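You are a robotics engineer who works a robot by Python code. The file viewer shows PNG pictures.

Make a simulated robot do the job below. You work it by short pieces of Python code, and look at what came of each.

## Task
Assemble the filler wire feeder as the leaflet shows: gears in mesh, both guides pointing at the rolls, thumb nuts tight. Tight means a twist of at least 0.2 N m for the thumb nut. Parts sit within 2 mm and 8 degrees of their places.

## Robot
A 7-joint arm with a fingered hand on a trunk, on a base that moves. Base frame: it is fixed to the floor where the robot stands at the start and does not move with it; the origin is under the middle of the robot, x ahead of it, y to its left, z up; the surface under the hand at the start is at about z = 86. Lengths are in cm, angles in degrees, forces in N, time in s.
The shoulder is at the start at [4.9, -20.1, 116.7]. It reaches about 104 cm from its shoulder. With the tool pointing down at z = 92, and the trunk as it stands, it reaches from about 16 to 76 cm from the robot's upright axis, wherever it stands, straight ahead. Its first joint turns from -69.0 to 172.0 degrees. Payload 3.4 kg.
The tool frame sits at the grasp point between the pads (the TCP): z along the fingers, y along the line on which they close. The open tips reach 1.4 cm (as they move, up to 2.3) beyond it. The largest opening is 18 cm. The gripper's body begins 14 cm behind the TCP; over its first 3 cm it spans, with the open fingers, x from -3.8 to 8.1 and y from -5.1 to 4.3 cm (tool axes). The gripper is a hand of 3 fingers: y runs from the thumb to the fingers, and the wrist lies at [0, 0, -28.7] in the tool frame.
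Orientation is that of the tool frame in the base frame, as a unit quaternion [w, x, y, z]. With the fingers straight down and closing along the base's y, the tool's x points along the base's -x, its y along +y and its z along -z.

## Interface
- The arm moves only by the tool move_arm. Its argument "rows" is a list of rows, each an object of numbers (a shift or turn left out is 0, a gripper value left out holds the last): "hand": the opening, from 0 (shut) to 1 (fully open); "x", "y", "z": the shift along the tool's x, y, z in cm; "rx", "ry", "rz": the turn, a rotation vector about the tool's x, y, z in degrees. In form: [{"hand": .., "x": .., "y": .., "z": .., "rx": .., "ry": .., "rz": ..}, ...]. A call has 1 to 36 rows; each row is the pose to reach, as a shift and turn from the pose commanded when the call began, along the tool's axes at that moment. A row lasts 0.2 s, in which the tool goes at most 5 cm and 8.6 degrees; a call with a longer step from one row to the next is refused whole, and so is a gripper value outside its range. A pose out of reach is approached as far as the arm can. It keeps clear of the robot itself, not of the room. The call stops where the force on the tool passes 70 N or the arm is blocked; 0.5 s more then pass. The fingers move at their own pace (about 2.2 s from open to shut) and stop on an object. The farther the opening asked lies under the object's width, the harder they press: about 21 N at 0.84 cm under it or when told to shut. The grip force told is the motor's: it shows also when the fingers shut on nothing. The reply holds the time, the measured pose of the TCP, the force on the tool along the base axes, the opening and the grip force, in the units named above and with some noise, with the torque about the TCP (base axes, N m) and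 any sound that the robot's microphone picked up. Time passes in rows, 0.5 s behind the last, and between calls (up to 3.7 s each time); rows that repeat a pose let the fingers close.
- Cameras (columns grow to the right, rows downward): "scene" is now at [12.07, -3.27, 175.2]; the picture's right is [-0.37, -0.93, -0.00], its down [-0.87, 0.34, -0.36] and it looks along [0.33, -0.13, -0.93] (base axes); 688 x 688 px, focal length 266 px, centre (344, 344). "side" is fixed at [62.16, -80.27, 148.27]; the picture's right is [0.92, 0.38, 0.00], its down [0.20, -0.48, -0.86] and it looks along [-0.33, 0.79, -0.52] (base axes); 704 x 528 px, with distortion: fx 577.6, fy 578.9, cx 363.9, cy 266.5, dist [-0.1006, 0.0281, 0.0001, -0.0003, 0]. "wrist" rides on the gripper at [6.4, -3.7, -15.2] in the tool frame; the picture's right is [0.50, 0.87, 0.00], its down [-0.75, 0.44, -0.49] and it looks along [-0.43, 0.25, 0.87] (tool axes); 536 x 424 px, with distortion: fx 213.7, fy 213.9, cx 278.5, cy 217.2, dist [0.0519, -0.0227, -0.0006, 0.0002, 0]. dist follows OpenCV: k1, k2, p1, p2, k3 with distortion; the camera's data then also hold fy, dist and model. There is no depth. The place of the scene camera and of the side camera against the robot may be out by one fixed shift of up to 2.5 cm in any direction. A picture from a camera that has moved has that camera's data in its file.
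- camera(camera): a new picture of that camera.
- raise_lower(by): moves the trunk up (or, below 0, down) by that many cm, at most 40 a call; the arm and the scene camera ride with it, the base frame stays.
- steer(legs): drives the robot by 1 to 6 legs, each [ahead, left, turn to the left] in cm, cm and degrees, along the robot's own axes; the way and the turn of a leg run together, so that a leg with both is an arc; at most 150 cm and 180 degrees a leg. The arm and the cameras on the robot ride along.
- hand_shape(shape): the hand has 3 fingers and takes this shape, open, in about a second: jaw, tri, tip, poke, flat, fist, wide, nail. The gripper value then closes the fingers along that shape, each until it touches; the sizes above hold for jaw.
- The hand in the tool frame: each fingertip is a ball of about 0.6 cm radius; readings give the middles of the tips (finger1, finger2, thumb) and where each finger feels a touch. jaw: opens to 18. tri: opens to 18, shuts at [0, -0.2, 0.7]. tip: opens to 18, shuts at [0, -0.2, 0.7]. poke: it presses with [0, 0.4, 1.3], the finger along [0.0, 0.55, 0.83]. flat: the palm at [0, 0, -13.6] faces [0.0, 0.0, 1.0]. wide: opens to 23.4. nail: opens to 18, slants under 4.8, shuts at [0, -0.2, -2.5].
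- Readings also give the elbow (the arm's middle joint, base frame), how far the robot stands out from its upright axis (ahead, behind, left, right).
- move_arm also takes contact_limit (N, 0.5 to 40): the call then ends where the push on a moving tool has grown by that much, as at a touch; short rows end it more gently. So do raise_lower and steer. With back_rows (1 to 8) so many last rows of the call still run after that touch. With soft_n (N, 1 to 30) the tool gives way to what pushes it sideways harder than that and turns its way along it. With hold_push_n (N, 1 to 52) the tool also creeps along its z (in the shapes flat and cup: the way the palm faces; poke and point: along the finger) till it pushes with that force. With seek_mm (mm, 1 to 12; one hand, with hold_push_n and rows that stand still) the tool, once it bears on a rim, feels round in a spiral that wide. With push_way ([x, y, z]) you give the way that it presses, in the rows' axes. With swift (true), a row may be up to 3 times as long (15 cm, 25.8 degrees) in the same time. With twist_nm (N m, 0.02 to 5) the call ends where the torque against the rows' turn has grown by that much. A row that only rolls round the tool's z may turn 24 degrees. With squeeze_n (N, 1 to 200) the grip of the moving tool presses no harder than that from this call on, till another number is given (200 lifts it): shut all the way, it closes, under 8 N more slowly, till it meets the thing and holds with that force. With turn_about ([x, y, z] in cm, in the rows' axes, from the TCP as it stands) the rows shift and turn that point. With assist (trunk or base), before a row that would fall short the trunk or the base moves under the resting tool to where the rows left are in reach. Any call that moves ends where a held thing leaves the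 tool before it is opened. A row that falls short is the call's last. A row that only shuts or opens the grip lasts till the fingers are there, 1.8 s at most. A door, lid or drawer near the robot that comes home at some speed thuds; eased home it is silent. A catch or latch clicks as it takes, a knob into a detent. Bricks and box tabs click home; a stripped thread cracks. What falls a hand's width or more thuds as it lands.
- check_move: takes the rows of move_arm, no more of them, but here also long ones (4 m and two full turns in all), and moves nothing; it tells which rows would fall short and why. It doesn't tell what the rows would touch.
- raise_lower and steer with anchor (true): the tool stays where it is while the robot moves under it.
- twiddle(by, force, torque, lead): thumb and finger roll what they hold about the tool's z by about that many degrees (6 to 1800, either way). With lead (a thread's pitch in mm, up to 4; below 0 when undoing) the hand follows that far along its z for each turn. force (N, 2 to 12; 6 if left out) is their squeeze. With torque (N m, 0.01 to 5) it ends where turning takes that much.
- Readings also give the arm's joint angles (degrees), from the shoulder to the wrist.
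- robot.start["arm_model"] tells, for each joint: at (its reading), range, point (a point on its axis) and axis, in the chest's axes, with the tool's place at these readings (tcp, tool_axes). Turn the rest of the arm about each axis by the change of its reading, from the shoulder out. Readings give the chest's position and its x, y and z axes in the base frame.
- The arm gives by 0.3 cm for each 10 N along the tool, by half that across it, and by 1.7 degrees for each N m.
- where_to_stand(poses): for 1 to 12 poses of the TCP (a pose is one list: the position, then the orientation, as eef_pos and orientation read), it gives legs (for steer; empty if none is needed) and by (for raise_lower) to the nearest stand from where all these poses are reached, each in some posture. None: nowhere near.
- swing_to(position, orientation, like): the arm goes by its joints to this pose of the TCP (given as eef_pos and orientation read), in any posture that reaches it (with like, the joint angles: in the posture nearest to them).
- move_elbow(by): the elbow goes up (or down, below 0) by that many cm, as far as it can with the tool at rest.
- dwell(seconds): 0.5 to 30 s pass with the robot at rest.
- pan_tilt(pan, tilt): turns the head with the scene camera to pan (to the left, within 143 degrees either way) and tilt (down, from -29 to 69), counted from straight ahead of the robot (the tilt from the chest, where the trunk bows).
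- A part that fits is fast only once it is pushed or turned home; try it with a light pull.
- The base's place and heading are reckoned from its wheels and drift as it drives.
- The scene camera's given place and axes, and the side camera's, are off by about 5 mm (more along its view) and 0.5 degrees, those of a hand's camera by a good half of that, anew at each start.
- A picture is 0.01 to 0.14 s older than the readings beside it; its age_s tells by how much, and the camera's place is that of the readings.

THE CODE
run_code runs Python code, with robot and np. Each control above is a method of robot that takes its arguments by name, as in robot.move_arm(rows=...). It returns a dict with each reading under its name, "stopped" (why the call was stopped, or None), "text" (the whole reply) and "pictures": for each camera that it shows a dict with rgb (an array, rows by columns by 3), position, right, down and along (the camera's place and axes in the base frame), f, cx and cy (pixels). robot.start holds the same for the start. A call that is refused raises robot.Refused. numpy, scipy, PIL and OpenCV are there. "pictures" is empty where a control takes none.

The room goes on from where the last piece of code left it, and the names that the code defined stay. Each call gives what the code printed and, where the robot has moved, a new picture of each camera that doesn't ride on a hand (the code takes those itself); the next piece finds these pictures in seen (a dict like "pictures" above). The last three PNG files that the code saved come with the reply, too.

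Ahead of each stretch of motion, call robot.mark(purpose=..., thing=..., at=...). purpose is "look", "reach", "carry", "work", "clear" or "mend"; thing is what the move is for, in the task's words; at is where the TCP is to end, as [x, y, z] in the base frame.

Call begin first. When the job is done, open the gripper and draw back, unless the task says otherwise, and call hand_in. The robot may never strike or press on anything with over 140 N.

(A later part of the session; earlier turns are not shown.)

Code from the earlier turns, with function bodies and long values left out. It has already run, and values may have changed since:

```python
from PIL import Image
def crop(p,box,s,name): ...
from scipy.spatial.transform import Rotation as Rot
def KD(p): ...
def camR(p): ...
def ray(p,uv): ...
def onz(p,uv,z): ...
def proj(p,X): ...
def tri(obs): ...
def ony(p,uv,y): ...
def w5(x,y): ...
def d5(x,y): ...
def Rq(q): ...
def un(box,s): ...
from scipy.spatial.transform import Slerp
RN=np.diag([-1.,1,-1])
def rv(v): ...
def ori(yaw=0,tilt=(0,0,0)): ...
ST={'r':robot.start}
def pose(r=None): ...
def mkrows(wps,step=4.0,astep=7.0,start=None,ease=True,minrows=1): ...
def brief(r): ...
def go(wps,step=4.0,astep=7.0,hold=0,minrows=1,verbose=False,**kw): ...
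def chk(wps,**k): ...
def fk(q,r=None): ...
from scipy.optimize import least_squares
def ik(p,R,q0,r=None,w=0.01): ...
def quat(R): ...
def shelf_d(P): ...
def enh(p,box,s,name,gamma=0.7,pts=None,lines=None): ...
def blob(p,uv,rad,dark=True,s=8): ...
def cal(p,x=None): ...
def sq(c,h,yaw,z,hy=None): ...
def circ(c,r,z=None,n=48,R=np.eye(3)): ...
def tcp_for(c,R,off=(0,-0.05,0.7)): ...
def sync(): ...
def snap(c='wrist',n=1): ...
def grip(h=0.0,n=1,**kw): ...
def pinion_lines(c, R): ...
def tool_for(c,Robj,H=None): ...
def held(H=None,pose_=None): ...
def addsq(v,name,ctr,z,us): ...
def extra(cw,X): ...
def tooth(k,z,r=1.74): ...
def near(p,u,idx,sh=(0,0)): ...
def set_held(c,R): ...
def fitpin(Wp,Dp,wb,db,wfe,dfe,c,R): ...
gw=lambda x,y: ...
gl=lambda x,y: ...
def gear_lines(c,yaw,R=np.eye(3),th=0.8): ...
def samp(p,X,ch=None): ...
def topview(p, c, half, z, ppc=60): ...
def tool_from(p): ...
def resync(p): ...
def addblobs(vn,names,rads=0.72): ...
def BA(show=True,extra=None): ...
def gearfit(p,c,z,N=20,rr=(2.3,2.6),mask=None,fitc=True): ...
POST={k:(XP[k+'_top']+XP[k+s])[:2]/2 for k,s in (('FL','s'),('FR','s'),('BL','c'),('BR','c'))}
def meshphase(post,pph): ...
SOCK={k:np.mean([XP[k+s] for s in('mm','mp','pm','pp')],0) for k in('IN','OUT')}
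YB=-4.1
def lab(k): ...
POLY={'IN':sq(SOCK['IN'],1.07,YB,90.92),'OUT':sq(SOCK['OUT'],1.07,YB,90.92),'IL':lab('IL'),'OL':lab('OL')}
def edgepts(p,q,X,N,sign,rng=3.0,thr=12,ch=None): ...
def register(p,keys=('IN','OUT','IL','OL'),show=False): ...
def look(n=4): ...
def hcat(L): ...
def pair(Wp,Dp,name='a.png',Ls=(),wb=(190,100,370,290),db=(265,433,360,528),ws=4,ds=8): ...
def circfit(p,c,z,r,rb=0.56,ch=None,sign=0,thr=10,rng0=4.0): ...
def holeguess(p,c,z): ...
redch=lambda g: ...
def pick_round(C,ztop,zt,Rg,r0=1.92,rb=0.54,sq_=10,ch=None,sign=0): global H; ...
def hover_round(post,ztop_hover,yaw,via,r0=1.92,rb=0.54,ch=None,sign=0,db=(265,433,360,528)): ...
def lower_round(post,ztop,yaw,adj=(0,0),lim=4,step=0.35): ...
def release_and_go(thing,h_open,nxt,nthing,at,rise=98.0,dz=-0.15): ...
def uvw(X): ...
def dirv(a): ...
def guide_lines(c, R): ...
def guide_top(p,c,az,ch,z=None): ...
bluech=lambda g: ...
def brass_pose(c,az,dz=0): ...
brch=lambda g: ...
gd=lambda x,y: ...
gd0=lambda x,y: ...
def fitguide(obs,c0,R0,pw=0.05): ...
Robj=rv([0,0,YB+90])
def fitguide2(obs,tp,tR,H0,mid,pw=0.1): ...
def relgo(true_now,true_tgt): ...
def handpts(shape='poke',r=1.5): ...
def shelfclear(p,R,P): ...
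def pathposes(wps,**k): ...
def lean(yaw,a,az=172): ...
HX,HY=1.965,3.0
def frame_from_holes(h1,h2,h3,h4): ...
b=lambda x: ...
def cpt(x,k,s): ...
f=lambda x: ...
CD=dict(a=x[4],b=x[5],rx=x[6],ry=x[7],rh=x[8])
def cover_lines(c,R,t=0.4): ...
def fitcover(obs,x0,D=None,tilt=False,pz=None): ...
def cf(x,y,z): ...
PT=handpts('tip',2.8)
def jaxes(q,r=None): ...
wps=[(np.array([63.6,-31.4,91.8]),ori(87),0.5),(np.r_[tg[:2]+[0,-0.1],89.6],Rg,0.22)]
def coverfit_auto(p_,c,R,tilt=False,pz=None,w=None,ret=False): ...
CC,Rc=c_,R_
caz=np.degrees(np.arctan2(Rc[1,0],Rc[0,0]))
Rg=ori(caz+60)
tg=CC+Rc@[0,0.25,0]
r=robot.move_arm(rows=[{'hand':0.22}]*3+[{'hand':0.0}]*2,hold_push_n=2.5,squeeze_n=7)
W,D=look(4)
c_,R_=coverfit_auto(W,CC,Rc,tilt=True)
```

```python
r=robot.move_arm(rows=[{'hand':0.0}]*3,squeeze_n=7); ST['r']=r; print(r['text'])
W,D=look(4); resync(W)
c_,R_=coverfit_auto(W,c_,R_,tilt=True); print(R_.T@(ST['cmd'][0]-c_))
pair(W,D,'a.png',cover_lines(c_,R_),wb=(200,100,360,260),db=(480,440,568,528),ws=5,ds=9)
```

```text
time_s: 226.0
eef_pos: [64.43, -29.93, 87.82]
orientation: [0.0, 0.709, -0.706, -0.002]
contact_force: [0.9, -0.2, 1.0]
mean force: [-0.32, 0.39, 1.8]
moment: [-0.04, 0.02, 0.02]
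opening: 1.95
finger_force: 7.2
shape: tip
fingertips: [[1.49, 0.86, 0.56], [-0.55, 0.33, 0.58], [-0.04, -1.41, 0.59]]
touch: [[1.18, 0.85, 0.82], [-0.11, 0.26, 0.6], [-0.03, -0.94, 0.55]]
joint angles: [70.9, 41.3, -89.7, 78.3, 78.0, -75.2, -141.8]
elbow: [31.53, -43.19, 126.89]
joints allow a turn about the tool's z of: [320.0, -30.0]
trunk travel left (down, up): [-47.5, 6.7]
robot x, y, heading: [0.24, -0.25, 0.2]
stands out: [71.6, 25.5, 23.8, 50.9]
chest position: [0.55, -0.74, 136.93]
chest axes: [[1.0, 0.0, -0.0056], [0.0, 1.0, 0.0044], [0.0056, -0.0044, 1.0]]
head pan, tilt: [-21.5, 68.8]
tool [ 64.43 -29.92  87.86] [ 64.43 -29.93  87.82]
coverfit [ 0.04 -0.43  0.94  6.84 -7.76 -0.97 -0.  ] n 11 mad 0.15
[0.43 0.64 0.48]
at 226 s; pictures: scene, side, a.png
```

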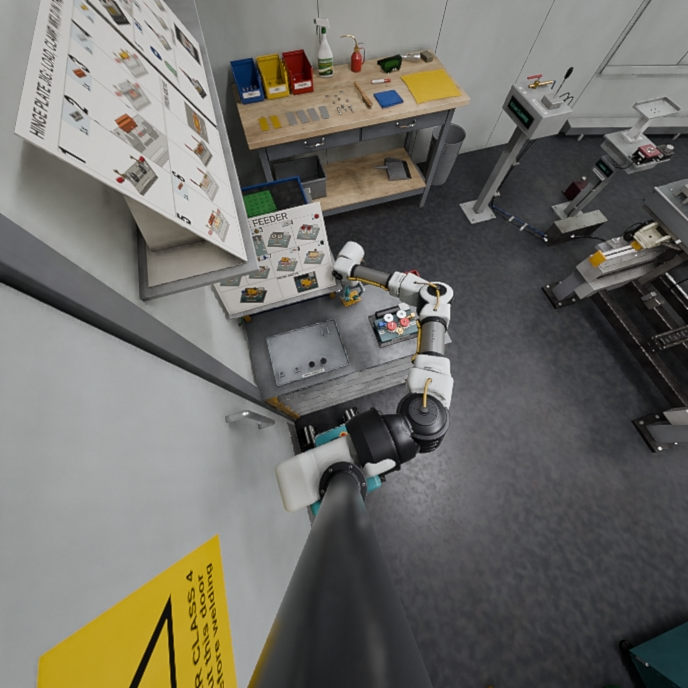

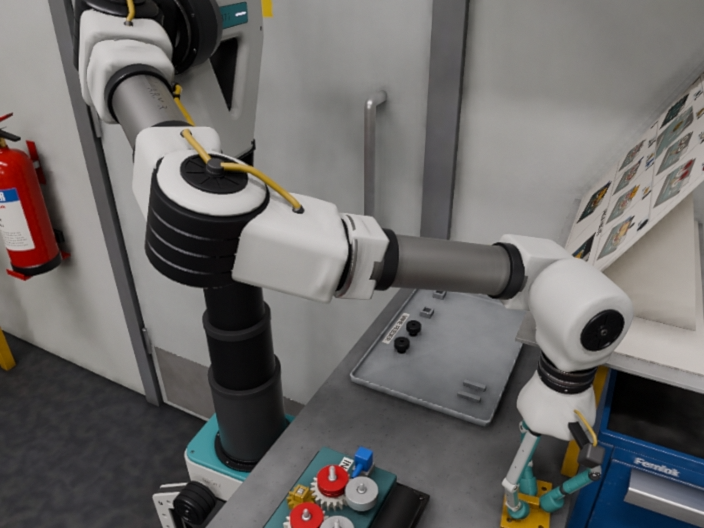

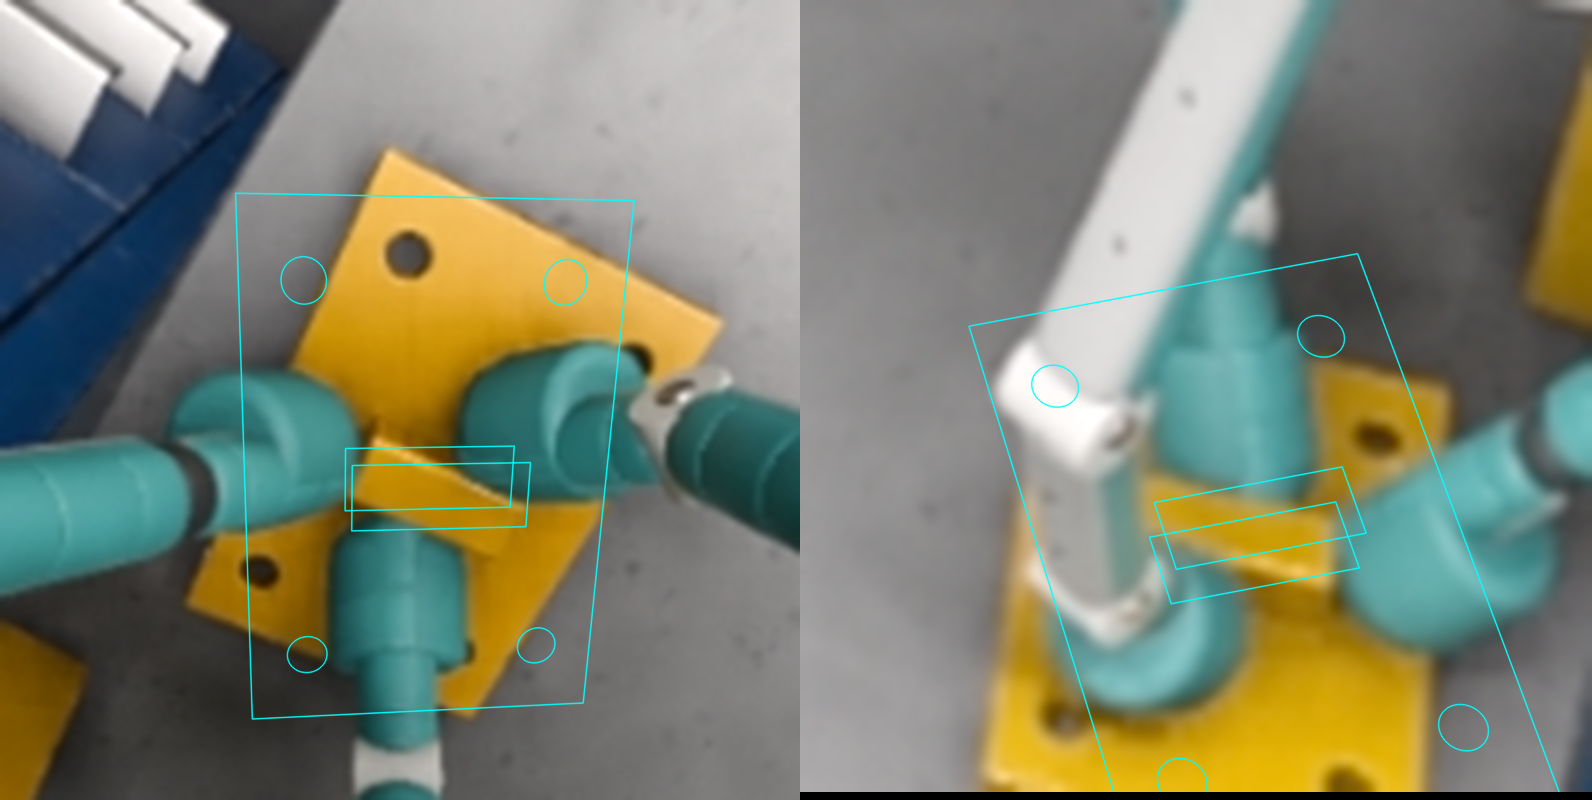

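```python
uw=un((200,100,360,260),5)
obs=[(W,'h',(1,-1),uw(409,254)),(W,'h',(1,1),uw(260,571)),(W,'c',(1,-1),uw(388,148)),(W,'c',(-1,-1),uw(723,322)),(W,'c',(1,1),uw(186,603)),(W,'c',(-1,1),uw(470,718))]
c_,R_,az_=fitcover(obs,[64.3,-29.8,86.35,2],pz=86.35)
c_,R_=coverfit_auto(W,c_,R_,tilt=True)
def heldfrom(W,c,R):
    tp,tR=tool_from(W); return {'c':tR.T@(c-tp),'R':tR.T@R}
def showH(H): print('held c',H['c'],'az/tilt',np.degrees(Rot.from_matrix(RN@H['R']).as_rotvec()))
H=heldfrom(W,c_,R_); showH(H)
p,R=ST['cmd']
robot.mark(purpose="carry",thing="cover",at=[43.5,-43.6,94.6])
r=go([(p+[-0.1,-0.3,2.2],R)],step=0.7,verbose=True)
W,D=look(4); resync(W)
c_,R_=coverfit_auto(W,*held(H,tool_from(W)),tilt=True); H=heldfrom(W,c_,R_); showH(H)
pair(W,D,'a.png',cover_lines(c_,R_),wb=(200,100,360,260),db=(480,440,568,528),ws=5,ds=9)
```

```text
cover [ 64.12 -30.4   86.37   4.81  -0.     0.     0.    -0.  ] res [ 0.   0.  -0.2 -0.1 -0.3  0.1  0.3  0.2 -0.  -0.2  0.4 -0.3]
coverfit [ 0.    0.04 -0.11  1.4  -0.4  -0.29  0.02] n 73 mad 0.15
held c [0.44 0.3  1.6 ] az/tilt [  0.54  -1.49 -85.83]
t 227.7 pos [ 64.44 -30.24  90.01] err [ 0.11 -0.02 -0.03] angerr [ 0.03 -0.06 -0.06] F [-0.3, 0.1, 0.0] M [0.02, -0.01, -0.02] open 2.02 grip 7.1 stopped None
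time_s: 227.7
eef_pos: [64.44, -30.24, 90.01]
orientation: [0.0, 0.709, -0.706, -0.002]
contact_force: [-0.3, 0.1, 0.0]
moment: [0.02, -0.01, -0.02]
opening: 2.02
finger_force: 7.1
shape: tip
fingertips: [[1.49, 0.86, 0.56], [-0.55, 0.33, 0.58], [-0.03, -1.41, 0.58]]
touch: [[1.07, 0.88, 0.63], [-0.14, 0.34, 0.59], [-0.01, -0.92, 0.68]]
joint angles: [72.3, 42.6, -88.8, 80.3, 78.6, -77.3, -141.5]
elbow: [31.07, -43.74, 127.67]
joints allow a turn about the tool's z of: [320.0, -30.0]
trunk travel left (down, up): [-47.5, 6.7]
robot x, y, heading: [0.24, -0.25, 0.2]
stands out: [71.6, 25.5, 23.8, 51.7]
chest position: [0.58, -0.77, 136.92]
chest axes: [[1.0, 0.0, -0.0058], [0.0, 1.0, 0.0047], [0.0058, -0.0047, 1.0]]
head pan, tilt: [-21.5, 68.8]
tool [ 64.47 -30.32  90.23] [ 64.44 -30.24  90.01]
coverfit [-0.03  0.01  0.01 -1.18 -2.45 -2.02  0.04] n 71 mad 0.12
held c [0.43 0.33 1.59] az/tilt [ -2.23  -2.59 -87.86]
at 228 s; pictures: scene, side, a.png
```

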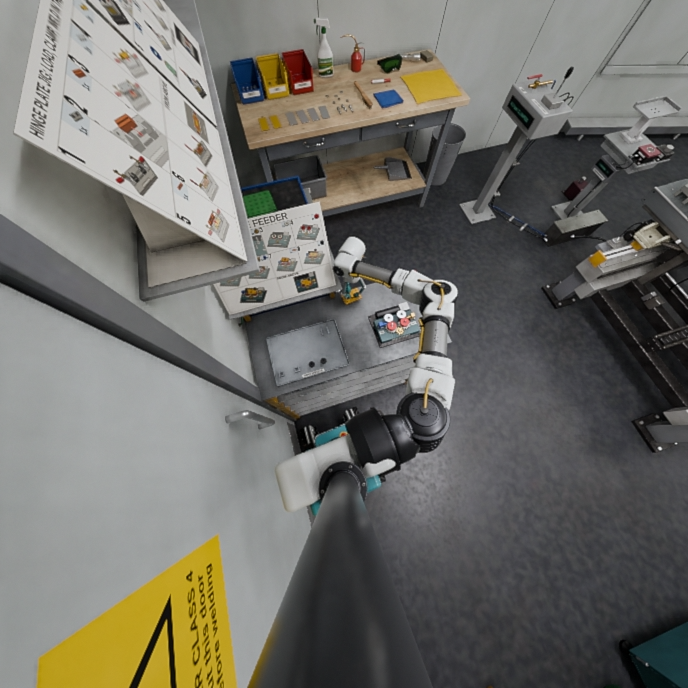

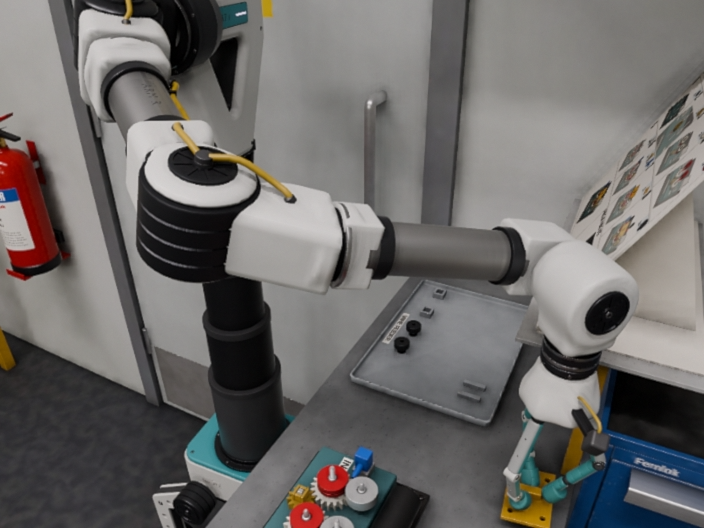

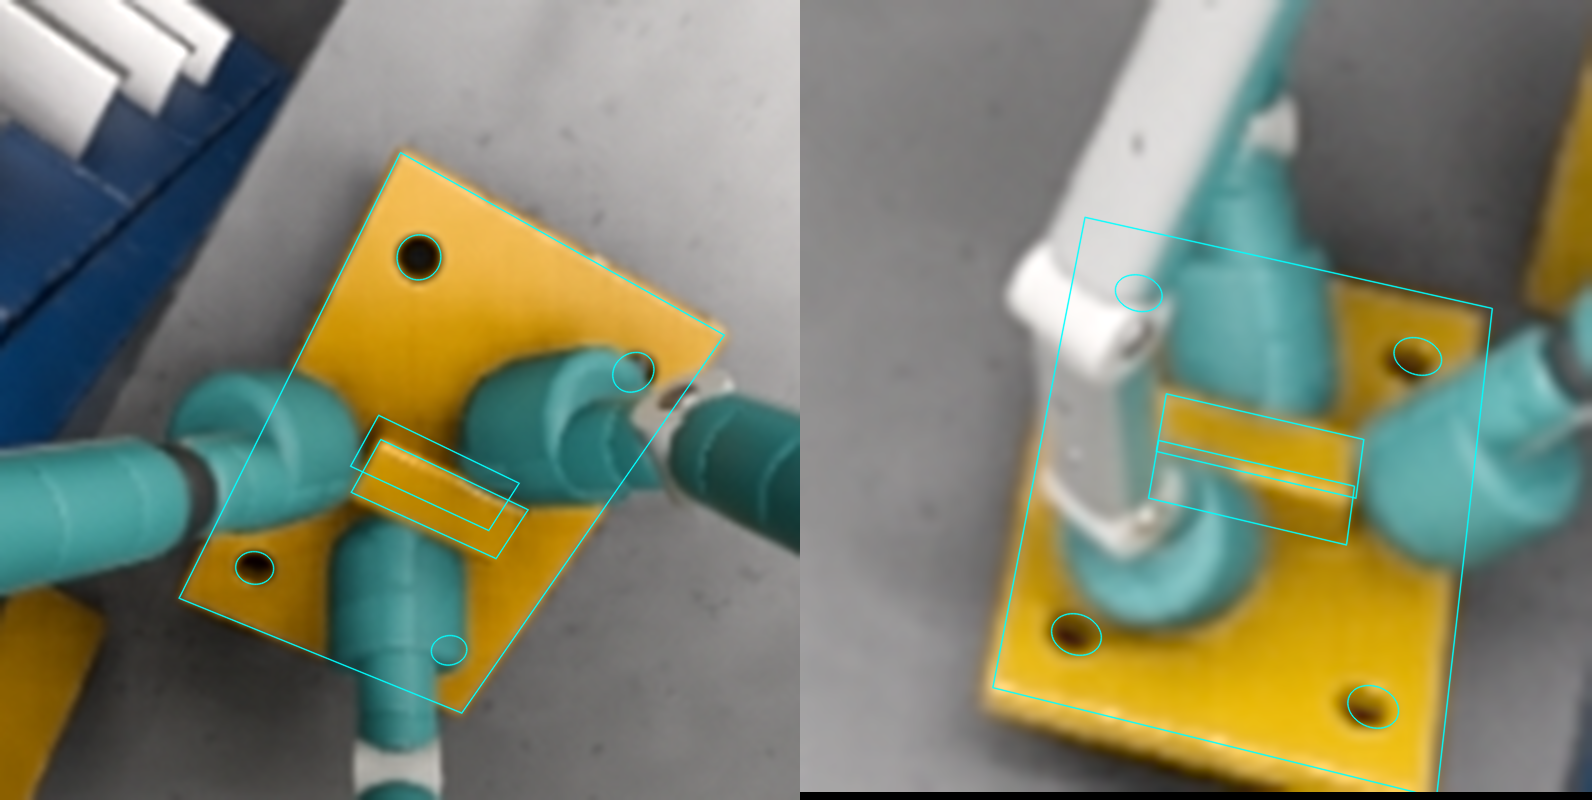

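```python
PCc=np.mean([POST[k][:2] for k in POST],0); print(PCc)
Rcov=rv([0,0,YB])
pt,Rt=tool_for(np.r_[PCc,95.55],Rcov,H)
p,R=ST['cmd']; sl=Slerp([0,1],Rot.from_matrix([R,Rt]))
wps=[(np.array([61.5,-33.5,93.2]),sl(.2).as_matrix()),(np.array([52.5,-40.5,97.8]),sl(.7).as_matrix()),(pt+[1.5,0.3,0.7],Rt),(pt,Rt)]
print([round(float(shelfclear(p_,R_,PT)),1) for p_,R_ in pathposes(wps,step=2.2)]); chk(wps,step=2.2)
r=go(wps,step=2.2,hold=2,verbose=True)
W,D=look(4); resync(W)
c_,R_=coverfit_auto(W,*held(H,tool_from(W)),tilt=True); H=heldfrom(W,c_,R_); showH(H)
L2=[POLY['OL'],POLY['IL']]+[circ(np.r_[POST[k][:2],z],0.25) for k,z in(('FL',94.4),('BR',94.4),('FR',93.6),('BL',93.6))]
pair(W,D,'a.png',cover_lines(c_,R_)+L2,wb=(190,90,390,290),db=(270,428,370,528),ws=4,ds=8)
```

```text
[ 43.48 -43.58]
[2.0, 3.3, 4.3, 5.2, 6.2, 7.6, 9.0, 10.6, 12.3, 14.0, 15.8, 17.6, 19.0, 19.6]
14 every row is in reach
fingertips at the last pose, as now bent (base frame): [[42.8, -44.6, 96.4], [43.6, -42.5, 96.4], [45.2, -43.3, 96.4]]
t 231.6 pos [ 43.78 -43.05  97.03] err [-0.16  0.14 -0.09] angerr [ 0.36 -0.11  0.04] F [-0.5, -0.5, -0.3] M [0.02, 0.03, -0.03] open 2.04 grip 7.1 stopped None
time_s: 231.6
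eef_pos: [43.78, -43.05, 97.03]
orientation: [-0.017, -0.668, 0.744, 0.02]
contact_force: [-0.5, -0.5, -0.3]
mean force: [0.14, 0.08, -0.98]
moment: [0.02, 0.03, -0.03]
opening: 2.04
finger_force: 7.1
shape: tip
fingertips: [[1.52, 0.91, 0.64], [-0.52, 0.23, 0.53], [-0.03, -1.41, 0.58]]
touch: [[1.1, 0.87, 0.58], [-0.1, 0.31, 0.65], [-0.04, -0.82, 0.53]]
joint angles: [72.1, 78.9, -86.7, 117.9, 81.9, -81.2, -134.2]
elbow: [12.09, -57.14, 133.84]
joints allow a turn about the tool's z of: [300.0, -30.0]
trunk travel left (down, up): [-47.5, 6.7]
robot x, y, heading: [0.24, -0.25, 0.2]
stands out: [51.3, 25.6, 23.8, 65.4]
chest position: [0.36, -0.82, 136.84]
chest axes: [[1.0, 0.0, -0.0045], [0.0001, 1.0, 0.006], [0.0045, -0.006, 1.0]]
head pan, tilt: [-21.5, 68.8]
tool [ 43.87 -43.07  97.13] [ 43.78 -43.05  97.03]
coverfit [ 0.   -0.1   0.14  0.14  1.15 -1.51  0.02] n 69 mad 0.13
held c [0.53 0.33 1.45] az/tilt [ -1.21  -1.81 -89.38]
at 232 s; pictures: scene, side, a.png
```

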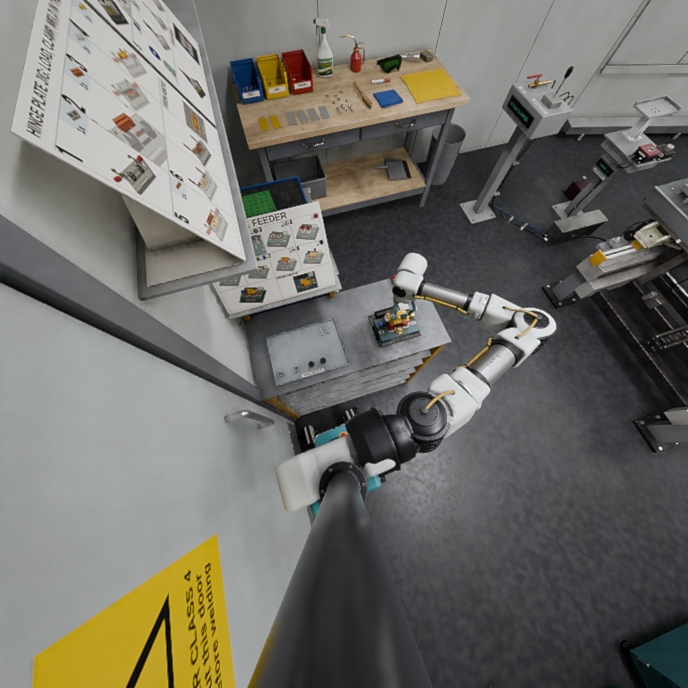

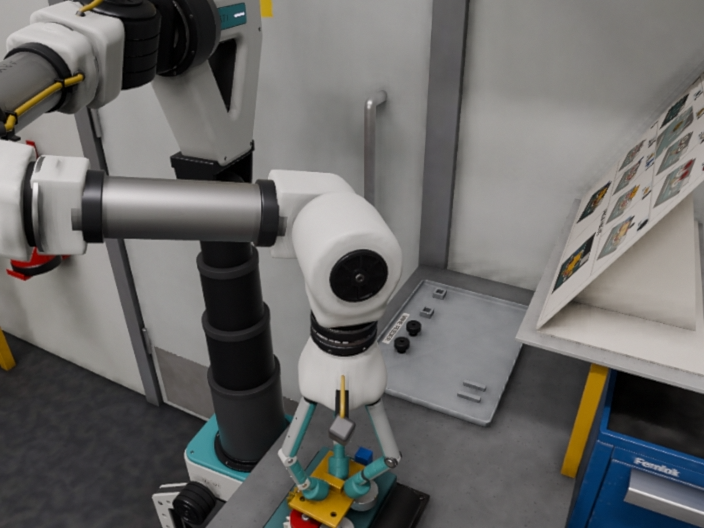

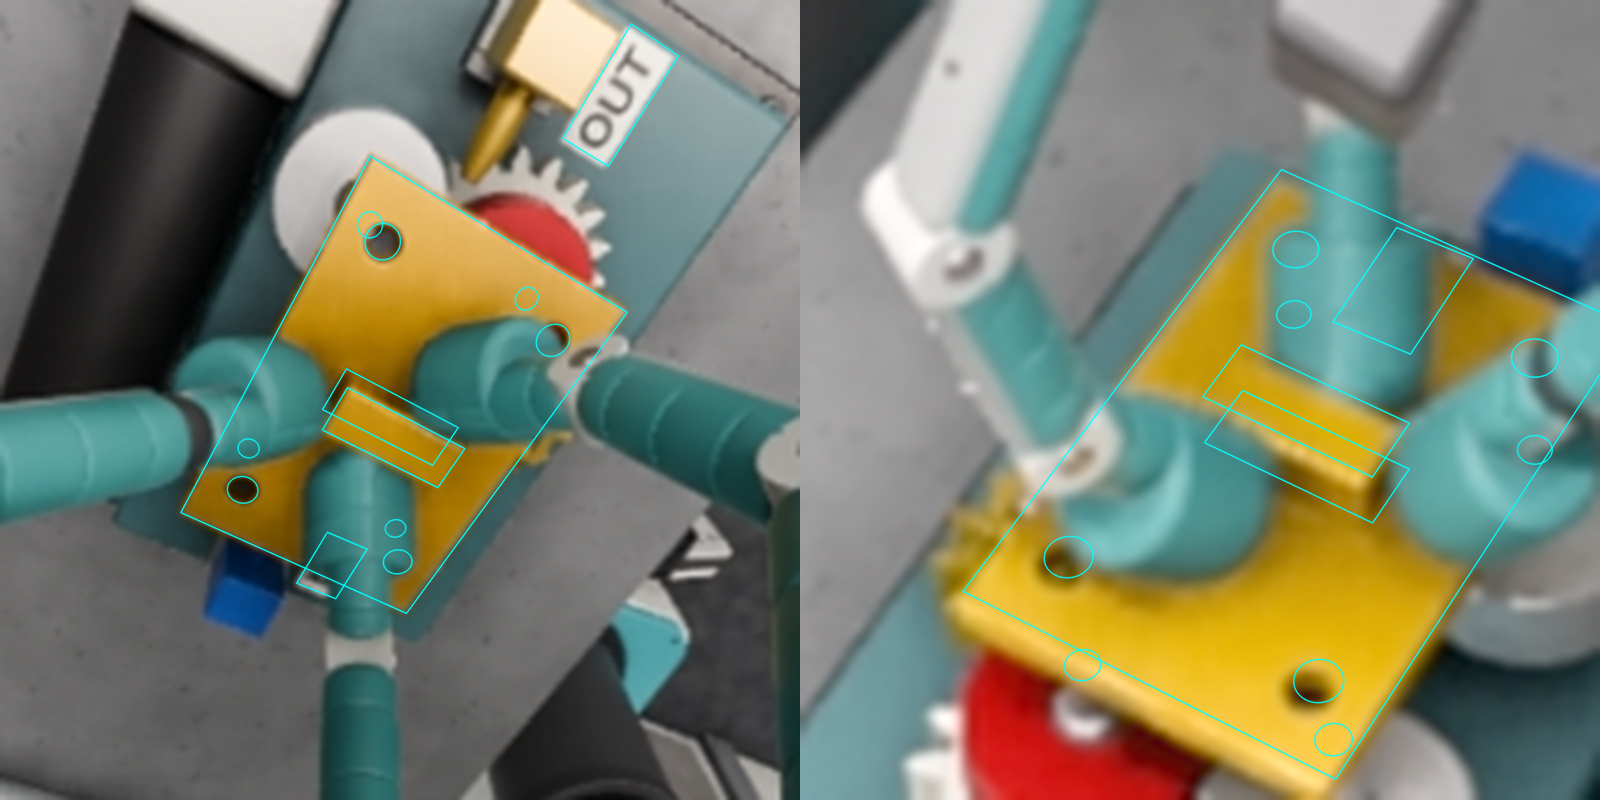

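```python
def regtool(W,q):
    tp,tR=tool_from(W); dR=camR(q)@camR(W).T; return q['position']+dR@(tp-W['position']),dR@tR
q=register(W,keys=('OL',))
tq,tRq=regtool(W,q)
c3,R3=held(H,(tq,tRq)); print('cover',c3,np.degrees(Rot.from_matrix(Rcov.T@R3).as_rotvec()))
for k,s in(('FL',(-1,1)),('FR',(-1,-1)),('BL',(1,1)),('BR',(1,-1))):
    hcen=c3+R3@[s[0]*HX,s[1]*HY,0]; print(k,hcen,hcen[:2]-POST[k][:2])
L2=[POLY['OL']]+[circ(np.r_[POST[k][:2],92.57],r_) for k in POST for r_ in(0.42,1.93)]+guide_lines(np.r_[SOCK['OUT'][:2],93.37],Robj)+guide_lines(np.r_[SOCK['IN'][:2],93.37],rv([0,0,YB-90]))
Ls=cover_lines(c3,R3)+L2+[circ(np.r_[POST[k][:2],z],0.25) for k,z in(('FL',94.4),('BR',94.4),('FR',93.6),('BL',93.6))]
Image.fromarray(hcat([enh(W,(230,90,360,260),6,None,gamma=1,lines=[proj(cal(q),l) for l in Ls]),enh(D,(280,438,385,528),10,None,gamma=1,lines=[proj(cal(D),l) for l in Ls])])).save('a.png')
```

```text
reg [ 0.08 -0.03  0.01  0.01  0.02  0.01] n 19 mad 0.23
cover [ 43.35 -43.61  95.68] [ 0.27  1.13 -1.53]
FL [ 41.69 -40.43  95.73] [-0.03  0.02]
FR [ 41.1 -46.4  95.7] [-0.22  0.08]
BL [ 45.6  -40.82  95.65] [-0.05 -0.1 ]
BR [ 45.01 -46.79  95.62] [-0.23 -0.1 ]
at 232 s; pictures: a.png
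```

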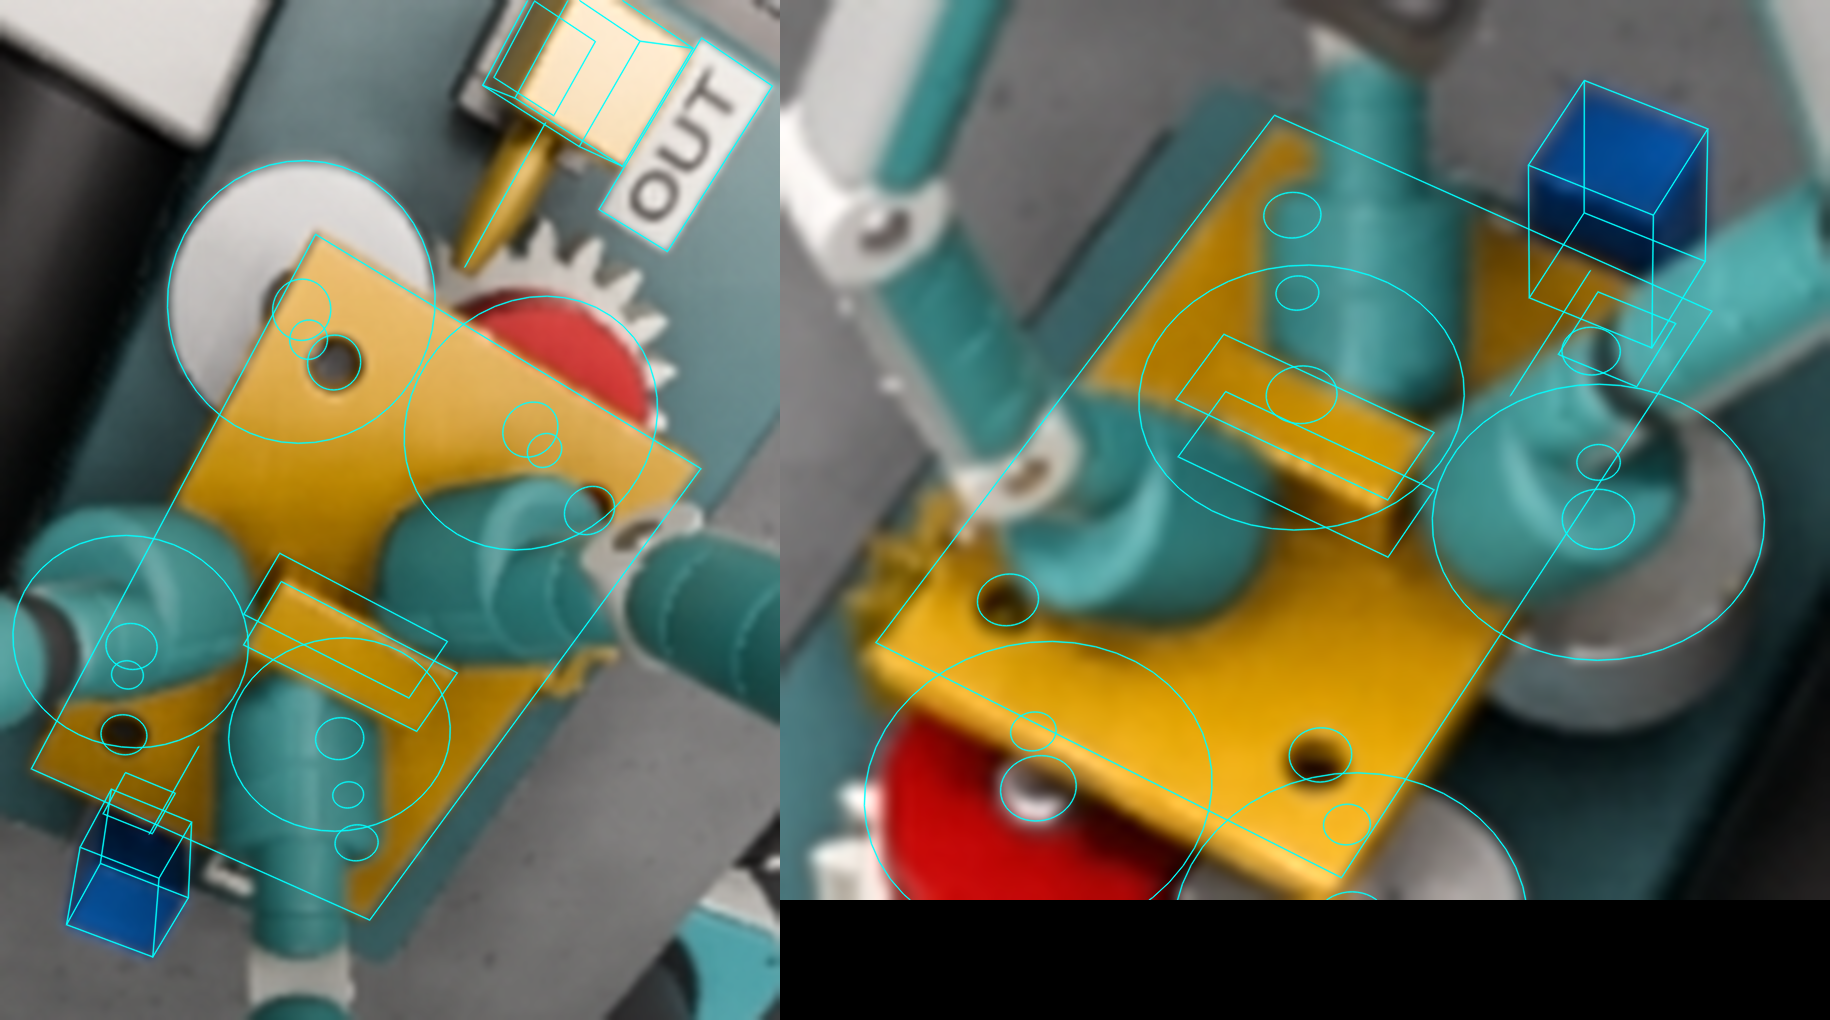

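```python
Ht={'c':tRq.T@(np.array([43.33,-43.57,95.55])-tq),'R':H['R']}
wps=[relgo((tq,tRq),tool_for(np.r_[PCc,z],Rcov,Ht)) for z in (95.15,94.35)]
r=go(wps,step=0.2,astep=1,contact_limit=1.5,verbose=True)
W,D=look(4)
c_,R_=coverfit_auto(W,*held(H,tool_from(W)),tilt=True); H=heldfrom(W,c_,R_); showH(H)
q=register(W,keys=('OL',)); tq,tRq=regtool(W,q)
c3,R3=held(H,(tq,tRq)); print('cover',c3,np.degrees(Rot.from_matrix(Rcov.T@R3).as_rotvec()))
Image.fromarray(hcat([enh(W,(230,110,360,260),6,None,gamma=1),enh(D,(280,438,385,528),10,None,gamma=1)])).save('a.png')
```

```text
t 233.9 pos [ 43.9  -43.    95.81] err [-0.04  0.05 -0.08] angerr [-0.15 -0.27 -0.19] F [0.6, -0.2, -0.6] M [0.0, 0.01, 0.01] open 1.93 grip 6.8 stopped None
time_s: 233.9
eef_pos: [43.9, -43.0, 95.81]
orientation: [-0.012, -0.676, 0.736, 0.008]
contact_force: [0.6, -0.2, -0.6]
moment: [0.0, 0.01, 0.01]
opening: 1.93
finger_force: 6.8
shape: tip
fingertips: [[1.52, 0.91, 0.64], [-0.52, 0.23, 0.53], [0.03, -1.39, 0.56]]
touch: [[1.08, 0.87, 0.59], [-0.15, 0.23, 0.51], [0.03, -0.87, 0.56]]
joint angles: [70.6, 79.1, -87.5, 118.5, 79.3, -78.7, -134.7]
elbow: [12.1, -57.23, 133.42]
joints allow a turn about the tool's z of: [300.0, -30.0]
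trunk travel left (down, up): [-47.5, 6.7]
robot x, y, heading: [0.24, -0.25, 0.2]
stands out: [51.2, 25.6, 23.8, 65.4]
chest position: [0.36, -0.8, 136.84]
chest axes: [[1.0, 0.0, -0.0045], [0.0, 1.0, 0.0058], [0.0045, -0.0058, 1.0]]
head pan, tilt: [-21.5, 68.8]
coverfit [-0.03  0.02 -0.08  0.6   1.16  0.13  0.01] n 70 mad 0.12
held c [0.51 0.36 1.53] az/tilt [  0.17  -1.36 -89.24]
reg [ 0.09  0.01  0.02 -0.01  0.02  0.01] n 19 mad 0.11
cover [ 43.41 -43.62  94.29] [0.71 0.93 0.05]
at 234 s; pictures: scene, side, a.png
```

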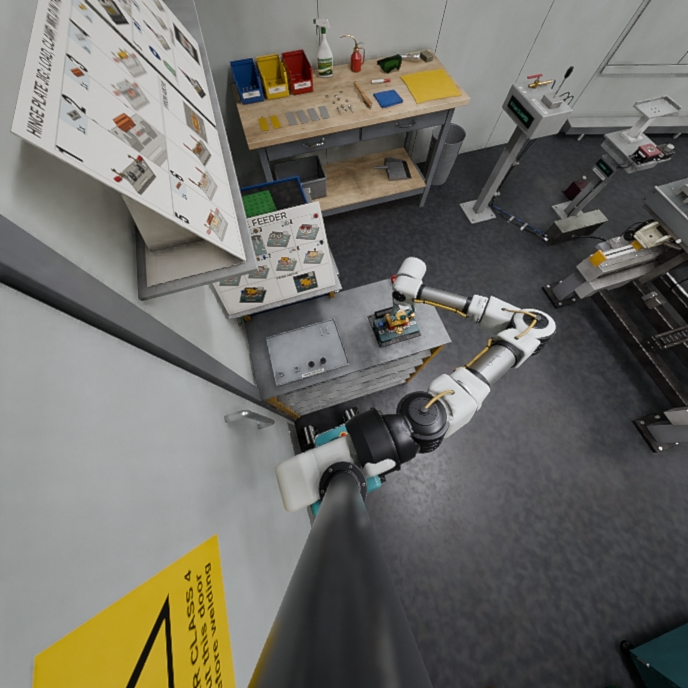

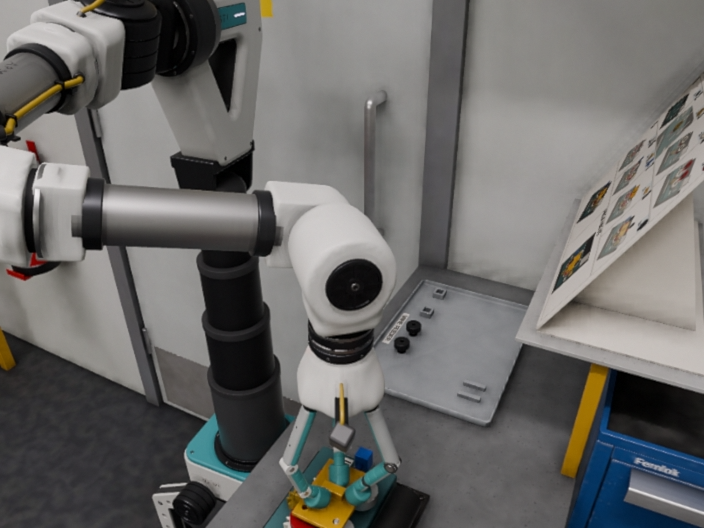

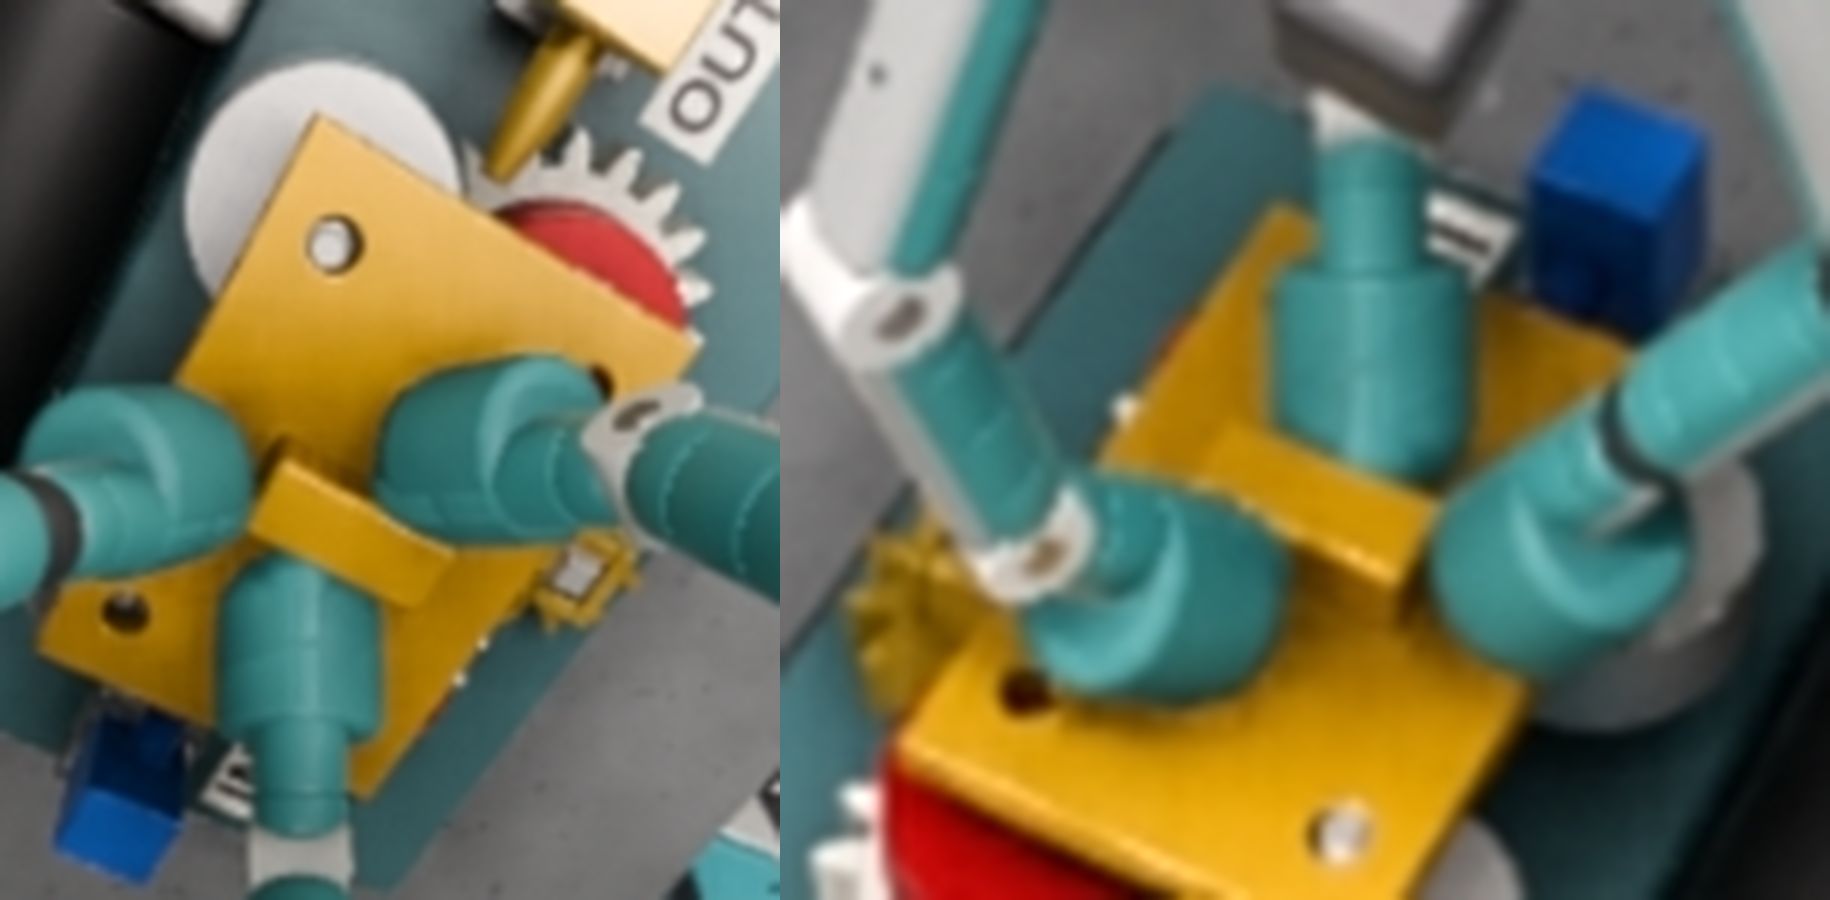

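```python
wps=[relgo((tq,tRq),tool_for(np.r_[PCc+[-0.02,-0.01],z],Rcov,H)) for z in (93.9,92.75)]
r=go(wps,step=0.2,astep=1,contact_limit=2.5,verbose=True)
W,D=look(4)
c_,R_=coverfit_auto(W,*held(H,tool_from(W)),tilt=True); H=heldfrom(W,c_,R_); showH(H)
q=register(W,keys=('OL',)); tq,tRq=regtool(W,q)
c3,R3=held(H,(tq,tRq)); print('cover',c3,np.degrees(Rot.from_matrix(Rcov.T@R3).as_rotvec()))
Image.fromarray(hcat([enh(W,(230,110,360,260),6,None,gamma=1),enh(D,(280,438,385,528),10,None,gamma=1)])).save('a.png')
```

```text
t 236.1 pos [ 44.   -43.05  94.87] err [ 0.03 -0.04  0.52] angerr [-0.04 -0.02 -0.04] F [0.0, -0.1, 0.0] M [0.03, 0.01, 0.0] open 1.86 grip 7.6 stopped stopped in row 9: the force on the tool changed by as much as was asked; the commanded pose now lies on the row's line, as far along as the tool got
time_s: 236.1
eef_pos: [44.0, -43.05, 94.87]
orientation: [-0.012, -0.677, 0.736, 0.0]
contact_force: [0.0, -0.1, 0.0]
moment: [0.03, 0.01, 0.0]
opening: 1.86
finger_force: 7.6
shape: tip
fingertips: [[1.52, 0.91, 0.64], [-0.52, 0.23, 0.53], [0.03, -1.39, 0.56]]
touch: [[1.11, 0.91, 0.58], [-0.17, 0.25, 0.81], [-0.05, -0.93, 0.66]]
joint angles: [69.4, 78.8, -88.0, 118.6, 77.1, -77.5, -133.8]
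elbow: [12.17, -57.4, 133.31]
joints allow a turn about the tool's z of: [300.0, -30.0]
trunk travel left (down, up): [-47.4, 6.9]
robot x, y, heading: [0.24, -0.25, 0.2]
stands out: [51.2, 25.6, 23.8, 65.3]
chest position: [0.34, -0.79, 136.84]
chest axes: [[1.0, 0.0, -0.0043], [0.0, 1.0, 0.0057], [0.0043, -0.0057, 1.0]]
head pan, tilt: [-21.5, 68.8]
stopped in row 9: the force on the tool changed by as much as was asked; the commanded pose now lies on the row's line, as far along as the tool got
coverfit [-0.05  0.02 -0.03  0.58 -0.08 -0.13 -0.01] n 66 mad 0.16
held c [0.49 0.41 1.56] az/tilt [  0.57  -1.87 -89.37]
reg [ 0.13 -0.01  0.05 -0.01  0.02  0.01] n 19 mad 0.12
cover [ 43.48 -43.57  93.32] [ 0.55  0.21 -0.02]
at 236 s; pictures: scene, side, a.png
```

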